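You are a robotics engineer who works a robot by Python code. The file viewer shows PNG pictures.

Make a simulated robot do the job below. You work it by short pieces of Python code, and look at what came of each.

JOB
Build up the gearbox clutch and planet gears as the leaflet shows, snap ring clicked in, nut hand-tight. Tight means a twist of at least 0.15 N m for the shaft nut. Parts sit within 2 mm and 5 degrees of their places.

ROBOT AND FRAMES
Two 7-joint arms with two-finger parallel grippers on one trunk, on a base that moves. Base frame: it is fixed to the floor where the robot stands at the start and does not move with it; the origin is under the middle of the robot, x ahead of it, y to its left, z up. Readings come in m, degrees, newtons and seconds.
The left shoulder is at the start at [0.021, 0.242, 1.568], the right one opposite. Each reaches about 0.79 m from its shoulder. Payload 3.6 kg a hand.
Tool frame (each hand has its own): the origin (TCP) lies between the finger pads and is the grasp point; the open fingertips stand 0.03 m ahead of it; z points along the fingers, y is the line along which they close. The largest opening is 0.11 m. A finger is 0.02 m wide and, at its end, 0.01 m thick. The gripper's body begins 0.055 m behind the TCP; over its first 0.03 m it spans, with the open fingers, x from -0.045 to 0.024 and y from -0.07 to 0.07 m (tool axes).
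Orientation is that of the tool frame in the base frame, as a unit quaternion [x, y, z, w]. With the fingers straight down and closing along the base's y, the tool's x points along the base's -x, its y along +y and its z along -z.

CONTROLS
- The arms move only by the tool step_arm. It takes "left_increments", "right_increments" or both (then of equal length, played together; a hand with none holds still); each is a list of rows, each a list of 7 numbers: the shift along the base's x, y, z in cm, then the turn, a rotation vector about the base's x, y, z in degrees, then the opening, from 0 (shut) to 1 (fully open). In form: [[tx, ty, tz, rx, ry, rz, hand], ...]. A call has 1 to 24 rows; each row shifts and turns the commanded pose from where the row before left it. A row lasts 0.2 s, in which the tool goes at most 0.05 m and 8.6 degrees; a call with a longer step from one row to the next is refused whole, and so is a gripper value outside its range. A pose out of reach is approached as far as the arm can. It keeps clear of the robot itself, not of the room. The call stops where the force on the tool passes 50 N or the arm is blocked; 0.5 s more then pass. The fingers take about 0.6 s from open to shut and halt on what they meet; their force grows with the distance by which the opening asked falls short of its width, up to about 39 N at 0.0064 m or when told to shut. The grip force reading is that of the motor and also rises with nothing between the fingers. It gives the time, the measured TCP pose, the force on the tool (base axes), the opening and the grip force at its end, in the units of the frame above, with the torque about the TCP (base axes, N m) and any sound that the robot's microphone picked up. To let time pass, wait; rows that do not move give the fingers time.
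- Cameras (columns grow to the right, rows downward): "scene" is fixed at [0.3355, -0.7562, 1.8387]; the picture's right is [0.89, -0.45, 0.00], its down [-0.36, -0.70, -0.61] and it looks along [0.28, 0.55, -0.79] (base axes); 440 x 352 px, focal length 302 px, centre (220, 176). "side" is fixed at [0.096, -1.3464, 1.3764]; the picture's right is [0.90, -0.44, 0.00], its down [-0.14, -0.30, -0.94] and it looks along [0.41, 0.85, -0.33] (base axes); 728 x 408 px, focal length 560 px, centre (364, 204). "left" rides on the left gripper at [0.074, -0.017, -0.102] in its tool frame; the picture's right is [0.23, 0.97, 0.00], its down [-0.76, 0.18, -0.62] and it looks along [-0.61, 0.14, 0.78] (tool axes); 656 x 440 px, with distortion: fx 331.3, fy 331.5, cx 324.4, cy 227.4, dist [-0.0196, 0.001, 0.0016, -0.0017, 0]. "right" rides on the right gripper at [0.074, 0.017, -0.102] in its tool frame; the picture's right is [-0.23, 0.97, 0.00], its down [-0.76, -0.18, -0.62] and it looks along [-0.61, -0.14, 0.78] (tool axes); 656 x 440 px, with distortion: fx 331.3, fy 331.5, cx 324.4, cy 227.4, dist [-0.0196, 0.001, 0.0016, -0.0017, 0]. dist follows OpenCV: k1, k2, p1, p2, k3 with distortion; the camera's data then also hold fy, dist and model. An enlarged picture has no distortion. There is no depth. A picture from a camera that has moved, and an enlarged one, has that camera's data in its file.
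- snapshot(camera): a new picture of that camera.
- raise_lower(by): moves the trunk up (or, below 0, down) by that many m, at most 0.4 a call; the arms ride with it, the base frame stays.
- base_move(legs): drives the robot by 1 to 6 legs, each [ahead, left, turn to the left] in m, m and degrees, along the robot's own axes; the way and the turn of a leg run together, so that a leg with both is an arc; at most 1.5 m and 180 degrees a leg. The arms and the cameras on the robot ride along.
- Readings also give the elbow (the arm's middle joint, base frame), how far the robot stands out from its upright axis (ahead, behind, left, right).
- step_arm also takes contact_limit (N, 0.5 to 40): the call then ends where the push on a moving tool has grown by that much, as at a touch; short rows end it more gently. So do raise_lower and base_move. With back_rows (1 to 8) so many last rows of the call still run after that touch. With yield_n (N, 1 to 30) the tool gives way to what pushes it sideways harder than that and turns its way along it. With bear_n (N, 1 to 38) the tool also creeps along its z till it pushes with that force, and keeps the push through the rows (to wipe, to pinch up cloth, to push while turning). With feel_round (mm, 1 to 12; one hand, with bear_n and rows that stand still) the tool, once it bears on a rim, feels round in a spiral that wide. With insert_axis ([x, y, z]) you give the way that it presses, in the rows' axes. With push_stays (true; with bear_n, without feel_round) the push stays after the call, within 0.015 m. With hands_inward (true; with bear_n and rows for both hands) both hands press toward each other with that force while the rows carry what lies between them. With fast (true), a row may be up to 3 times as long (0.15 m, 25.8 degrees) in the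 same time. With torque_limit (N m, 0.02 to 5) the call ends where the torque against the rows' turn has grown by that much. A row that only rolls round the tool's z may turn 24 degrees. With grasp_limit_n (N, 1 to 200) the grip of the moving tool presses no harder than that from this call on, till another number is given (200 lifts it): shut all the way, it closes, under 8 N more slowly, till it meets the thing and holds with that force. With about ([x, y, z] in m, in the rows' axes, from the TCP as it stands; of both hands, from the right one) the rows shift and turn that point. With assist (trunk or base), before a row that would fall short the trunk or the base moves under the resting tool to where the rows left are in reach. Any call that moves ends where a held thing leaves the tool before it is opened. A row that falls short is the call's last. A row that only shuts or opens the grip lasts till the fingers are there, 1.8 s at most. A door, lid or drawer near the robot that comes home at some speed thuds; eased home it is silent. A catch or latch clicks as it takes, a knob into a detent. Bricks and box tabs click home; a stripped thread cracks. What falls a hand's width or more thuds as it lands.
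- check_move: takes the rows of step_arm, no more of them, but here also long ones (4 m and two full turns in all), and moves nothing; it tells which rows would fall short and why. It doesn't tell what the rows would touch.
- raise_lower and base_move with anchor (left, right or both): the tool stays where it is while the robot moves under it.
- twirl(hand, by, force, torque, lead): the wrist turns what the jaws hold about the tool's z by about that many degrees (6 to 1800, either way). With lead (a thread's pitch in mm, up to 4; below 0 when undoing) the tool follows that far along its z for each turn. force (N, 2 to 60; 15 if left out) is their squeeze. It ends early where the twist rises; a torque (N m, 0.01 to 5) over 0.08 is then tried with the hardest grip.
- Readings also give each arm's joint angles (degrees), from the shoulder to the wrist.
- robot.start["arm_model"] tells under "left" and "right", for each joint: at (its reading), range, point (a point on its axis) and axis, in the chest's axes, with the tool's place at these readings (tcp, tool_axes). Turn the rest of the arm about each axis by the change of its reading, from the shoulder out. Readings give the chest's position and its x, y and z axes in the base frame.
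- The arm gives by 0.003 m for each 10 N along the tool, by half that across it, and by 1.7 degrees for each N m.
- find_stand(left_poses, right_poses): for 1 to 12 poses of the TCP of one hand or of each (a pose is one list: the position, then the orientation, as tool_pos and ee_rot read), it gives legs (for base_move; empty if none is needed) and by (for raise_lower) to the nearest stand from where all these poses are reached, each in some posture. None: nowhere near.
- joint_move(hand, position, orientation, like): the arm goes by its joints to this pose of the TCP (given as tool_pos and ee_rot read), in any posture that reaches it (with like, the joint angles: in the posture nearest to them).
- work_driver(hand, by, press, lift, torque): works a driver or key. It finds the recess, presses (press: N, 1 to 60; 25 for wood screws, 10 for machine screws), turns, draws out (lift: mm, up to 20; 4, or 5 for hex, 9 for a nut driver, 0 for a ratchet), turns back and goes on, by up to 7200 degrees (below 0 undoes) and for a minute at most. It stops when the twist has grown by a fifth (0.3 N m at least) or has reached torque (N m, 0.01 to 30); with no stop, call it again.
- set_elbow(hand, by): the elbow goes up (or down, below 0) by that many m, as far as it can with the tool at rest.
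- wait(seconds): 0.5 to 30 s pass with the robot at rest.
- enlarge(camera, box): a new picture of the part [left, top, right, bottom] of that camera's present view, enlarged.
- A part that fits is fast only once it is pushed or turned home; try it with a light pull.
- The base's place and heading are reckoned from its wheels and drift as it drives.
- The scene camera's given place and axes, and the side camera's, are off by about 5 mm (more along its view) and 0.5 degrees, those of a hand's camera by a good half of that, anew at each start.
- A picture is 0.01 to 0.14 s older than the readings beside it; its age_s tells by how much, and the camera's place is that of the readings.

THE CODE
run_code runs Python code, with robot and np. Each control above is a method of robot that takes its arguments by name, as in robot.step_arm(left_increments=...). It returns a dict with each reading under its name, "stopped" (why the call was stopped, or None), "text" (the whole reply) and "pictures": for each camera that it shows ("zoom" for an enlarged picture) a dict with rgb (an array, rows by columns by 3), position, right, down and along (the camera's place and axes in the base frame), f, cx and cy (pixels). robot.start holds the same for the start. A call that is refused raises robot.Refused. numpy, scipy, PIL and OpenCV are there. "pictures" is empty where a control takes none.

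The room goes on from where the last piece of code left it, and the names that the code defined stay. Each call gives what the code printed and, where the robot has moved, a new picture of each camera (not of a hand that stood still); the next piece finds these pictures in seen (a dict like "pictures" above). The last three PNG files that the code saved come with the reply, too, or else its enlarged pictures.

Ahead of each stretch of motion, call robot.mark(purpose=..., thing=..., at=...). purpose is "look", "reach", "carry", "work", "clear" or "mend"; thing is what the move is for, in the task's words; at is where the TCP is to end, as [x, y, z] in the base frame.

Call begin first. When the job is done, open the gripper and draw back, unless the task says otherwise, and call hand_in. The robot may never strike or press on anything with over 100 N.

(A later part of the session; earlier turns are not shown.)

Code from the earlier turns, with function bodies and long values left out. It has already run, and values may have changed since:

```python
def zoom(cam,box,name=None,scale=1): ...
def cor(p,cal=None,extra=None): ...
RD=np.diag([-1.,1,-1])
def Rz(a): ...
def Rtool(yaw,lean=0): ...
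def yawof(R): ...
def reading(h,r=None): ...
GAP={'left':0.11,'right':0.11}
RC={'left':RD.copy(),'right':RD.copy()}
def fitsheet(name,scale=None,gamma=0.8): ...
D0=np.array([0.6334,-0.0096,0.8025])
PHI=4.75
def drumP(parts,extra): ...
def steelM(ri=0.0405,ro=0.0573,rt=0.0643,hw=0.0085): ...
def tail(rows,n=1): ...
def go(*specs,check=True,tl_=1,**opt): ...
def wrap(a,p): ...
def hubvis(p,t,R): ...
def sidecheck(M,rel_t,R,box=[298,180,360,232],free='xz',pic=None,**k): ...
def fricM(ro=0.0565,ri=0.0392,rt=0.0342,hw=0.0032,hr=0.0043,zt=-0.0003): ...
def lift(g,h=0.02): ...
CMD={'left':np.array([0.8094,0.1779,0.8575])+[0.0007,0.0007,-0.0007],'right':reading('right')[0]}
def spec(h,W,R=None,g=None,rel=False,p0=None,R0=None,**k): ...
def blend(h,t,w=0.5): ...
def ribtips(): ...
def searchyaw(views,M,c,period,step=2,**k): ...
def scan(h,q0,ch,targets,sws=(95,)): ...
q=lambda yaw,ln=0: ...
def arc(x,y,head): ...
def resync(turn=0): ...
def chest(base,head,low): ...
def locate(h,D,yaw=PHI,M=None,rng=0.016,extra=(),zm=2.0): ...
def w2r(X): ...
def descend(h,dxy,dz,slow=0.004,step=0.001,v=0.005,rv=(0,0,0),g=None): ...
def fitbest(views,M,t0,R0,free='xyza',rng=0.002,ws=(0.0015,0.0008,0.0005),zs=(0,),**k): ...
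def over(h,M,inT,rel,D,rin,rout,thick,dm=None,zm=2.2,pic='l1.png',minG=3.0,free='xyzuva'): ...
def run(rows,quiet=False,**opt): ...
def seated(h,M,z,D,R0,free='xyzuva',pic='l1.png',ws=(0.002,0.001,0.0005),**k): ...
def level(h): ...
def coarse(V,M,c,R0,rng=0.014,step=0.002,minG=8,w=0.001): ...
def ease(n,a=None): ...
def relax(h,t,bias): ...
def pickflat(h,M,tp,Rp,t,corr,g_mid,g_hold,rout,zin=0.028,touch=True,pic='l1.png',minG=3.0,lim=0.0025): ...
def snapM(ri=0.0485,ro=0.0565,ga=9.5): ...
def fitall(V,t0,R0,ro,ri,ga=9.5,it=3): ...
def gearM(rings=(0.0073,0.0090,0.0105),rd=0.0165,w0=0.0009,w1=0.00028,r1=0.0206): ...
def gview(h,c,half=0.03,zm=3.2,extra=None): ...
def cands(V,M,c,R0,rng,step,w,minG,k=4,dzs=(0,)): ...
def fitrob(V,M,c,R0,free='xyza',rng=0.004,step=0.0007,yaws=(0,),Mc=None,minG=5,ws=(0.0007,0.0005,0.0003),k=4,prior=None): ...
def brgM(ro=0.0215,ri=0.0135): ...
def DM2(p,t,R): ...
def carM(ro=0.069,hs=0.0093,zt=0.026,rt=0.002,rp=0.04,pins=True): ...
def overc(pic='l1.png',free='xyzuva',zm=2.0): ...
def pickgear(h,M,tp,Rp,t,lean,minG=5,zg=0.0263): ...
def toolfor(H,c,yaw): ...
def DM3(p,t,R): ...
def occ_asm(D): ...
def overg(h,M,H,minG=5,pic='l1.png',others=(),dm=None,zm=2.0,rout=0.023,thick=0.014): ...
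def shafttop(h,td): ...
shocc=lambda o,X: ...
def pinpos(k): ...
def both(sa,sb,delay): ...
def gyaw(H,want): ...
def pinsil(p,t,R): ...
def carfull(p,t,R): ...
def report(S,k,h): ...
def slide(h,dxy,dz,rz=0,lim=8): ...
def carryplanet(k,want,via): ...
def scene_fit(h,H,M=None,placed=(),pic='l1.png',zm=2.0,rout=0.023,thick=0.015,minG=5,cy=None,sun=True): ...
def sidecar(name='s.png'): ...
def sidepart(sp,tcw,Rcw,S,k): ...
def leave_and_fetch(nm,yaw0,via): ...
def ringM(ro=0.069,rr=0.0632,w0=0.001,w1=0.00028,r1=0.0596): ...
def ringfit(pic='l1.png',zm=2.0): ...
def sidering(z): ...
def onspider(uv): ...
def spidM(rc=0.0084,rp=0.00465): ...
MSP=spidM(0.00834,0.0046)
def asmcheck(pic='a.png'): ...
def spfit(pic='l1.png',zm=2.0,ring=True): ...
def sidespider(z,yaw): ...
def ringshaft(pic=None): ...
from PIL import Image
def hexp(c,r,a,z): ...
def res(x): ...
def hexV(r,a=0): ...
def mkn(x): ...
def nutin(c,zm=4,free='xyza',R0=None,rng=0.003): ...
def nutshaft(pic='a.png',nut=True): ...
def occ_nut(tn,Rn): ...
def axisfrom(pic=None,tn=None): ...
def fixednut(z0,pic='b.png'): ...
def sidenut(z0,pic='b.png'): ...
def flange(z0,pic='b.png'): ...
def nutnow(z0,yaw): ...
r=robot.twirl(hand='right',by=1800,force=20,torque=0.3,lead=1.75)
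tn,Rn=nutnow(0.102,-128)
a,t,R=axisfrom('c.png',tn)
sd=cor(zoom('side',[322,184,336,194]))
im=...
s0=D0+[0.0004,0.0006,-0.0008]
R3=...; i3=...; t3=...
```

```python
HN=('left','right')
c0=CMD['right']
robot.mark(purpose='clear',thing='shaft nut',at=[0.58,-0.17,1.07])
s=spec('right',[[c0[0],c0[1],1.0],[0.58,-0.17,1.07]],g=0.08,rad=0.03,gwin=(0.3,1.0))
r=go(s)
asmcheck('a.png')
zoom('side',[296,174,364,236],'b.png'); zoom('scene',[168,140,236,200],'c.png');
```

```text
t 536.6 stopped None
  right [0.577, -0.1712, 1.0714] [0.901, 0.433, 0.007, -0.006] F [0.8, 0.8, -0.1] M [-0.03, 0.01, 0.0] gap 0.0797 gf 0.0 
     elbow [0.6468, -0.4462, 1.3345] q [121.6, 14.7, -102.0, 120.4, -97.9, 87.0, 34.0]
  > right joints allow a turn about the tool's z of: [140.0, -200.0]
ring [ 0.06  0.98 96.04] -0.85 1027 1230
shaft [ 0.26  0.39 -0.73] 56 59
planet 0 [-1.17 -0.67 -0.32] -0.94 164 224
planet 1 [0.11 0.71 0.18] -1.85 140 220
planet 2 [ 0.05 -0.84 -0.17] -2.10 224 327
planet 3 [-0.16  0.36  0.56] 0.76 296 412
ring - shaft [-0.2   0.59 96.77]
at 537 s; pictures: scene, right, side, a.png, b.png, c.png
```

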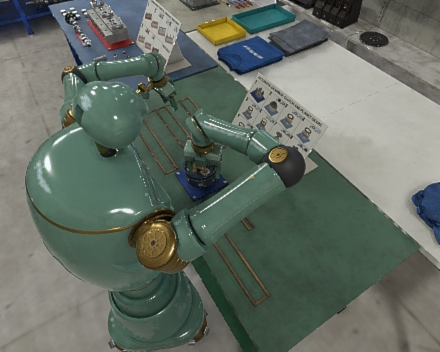

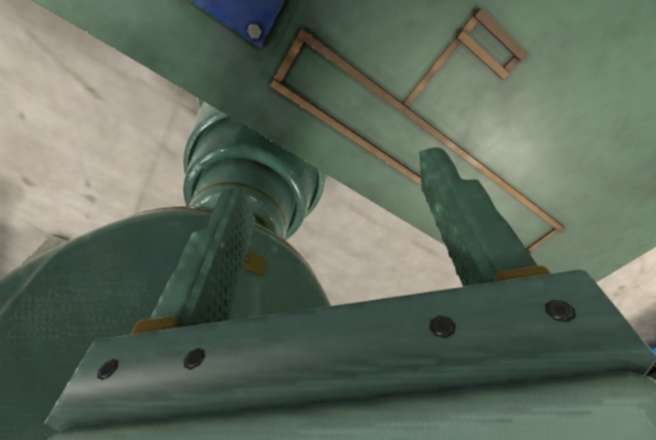

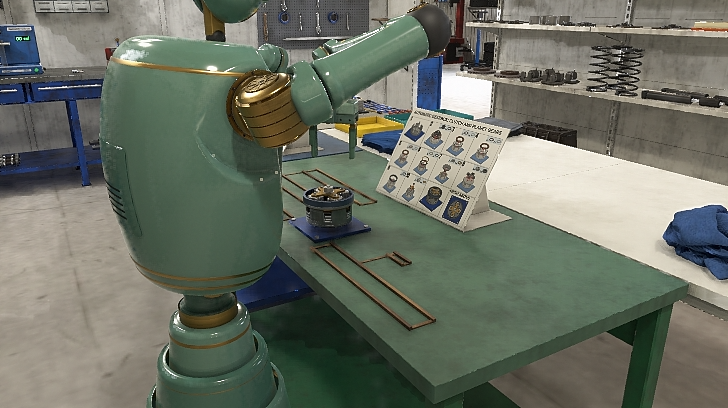

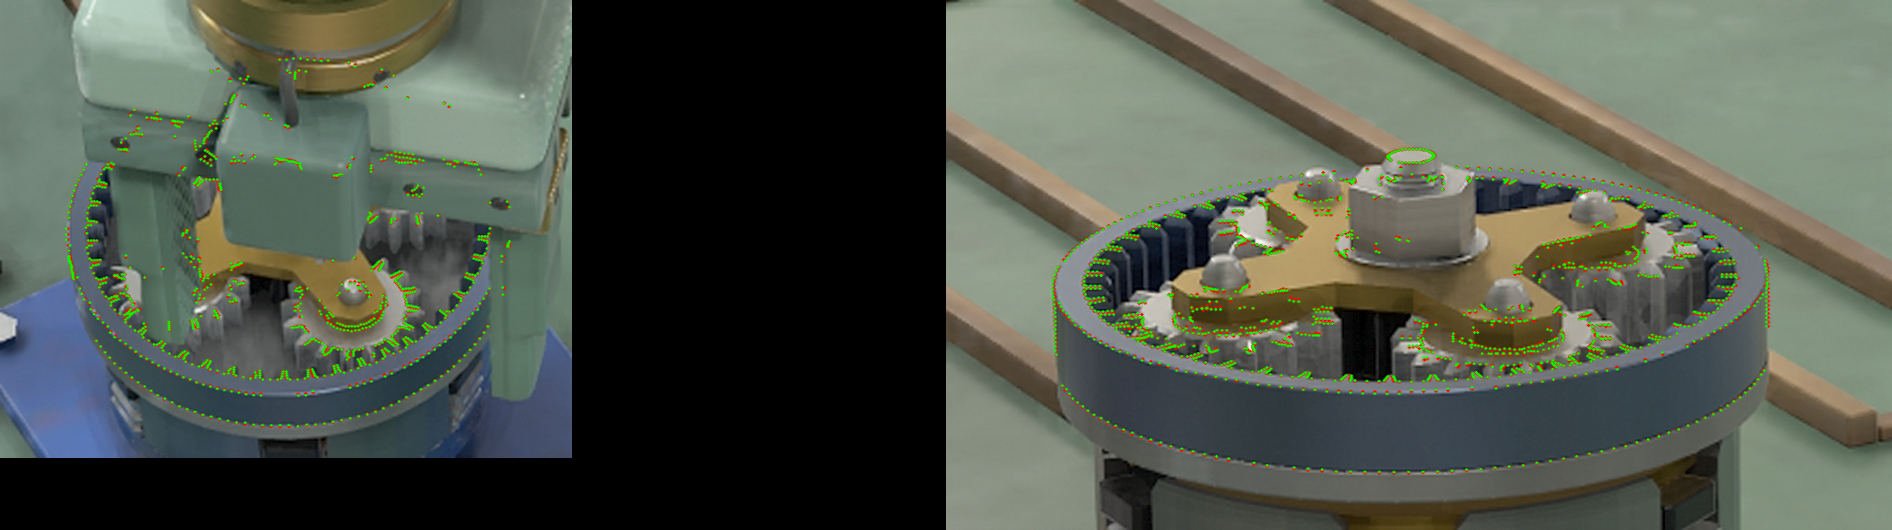

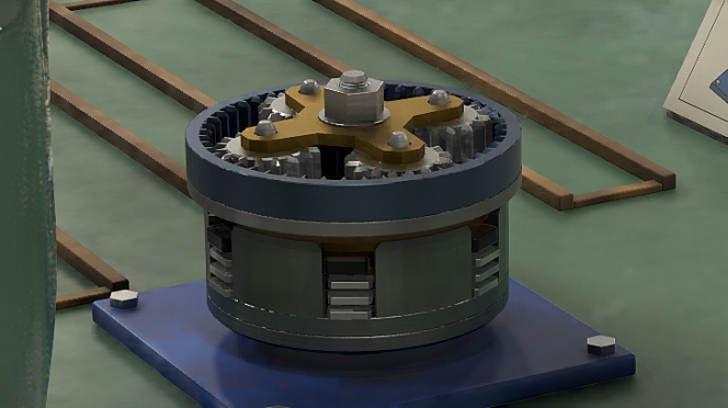

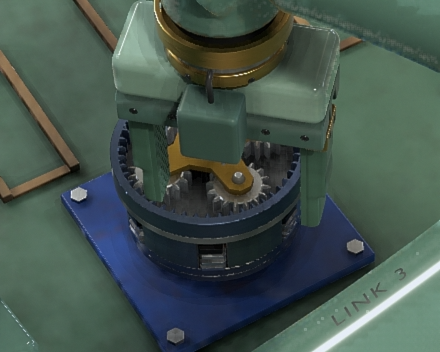

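```python
zoom('scene',[110,70,310,310],'a.png')
Image.fromarray(robot.snapshot(camera='left')['pictures']['left']['rgb']).save('b.png')
zoom('side',[270,140,520,340],'c.png');
```

```text
at 537 s; pictures: a.png, b.png, c.png
```

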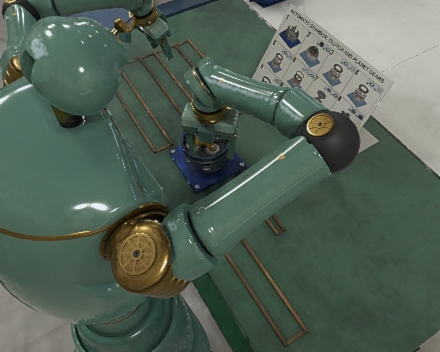

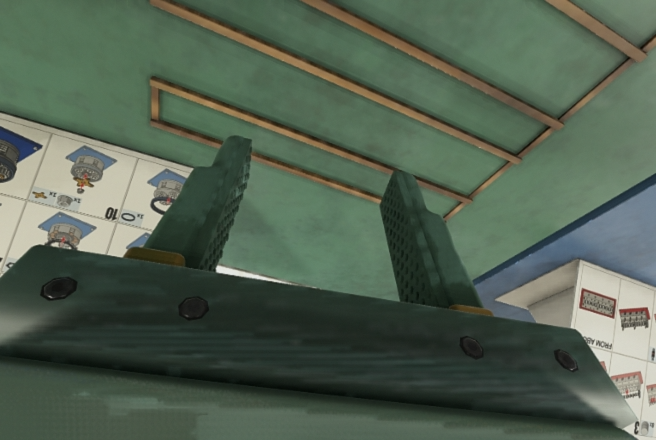

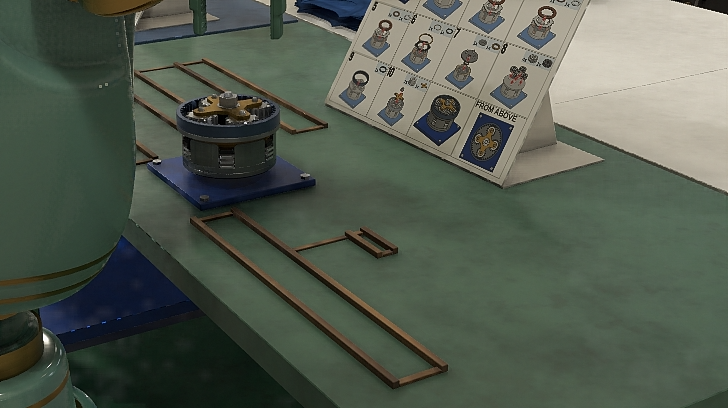

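Request:
hand_in()

```text
Handed in.
```

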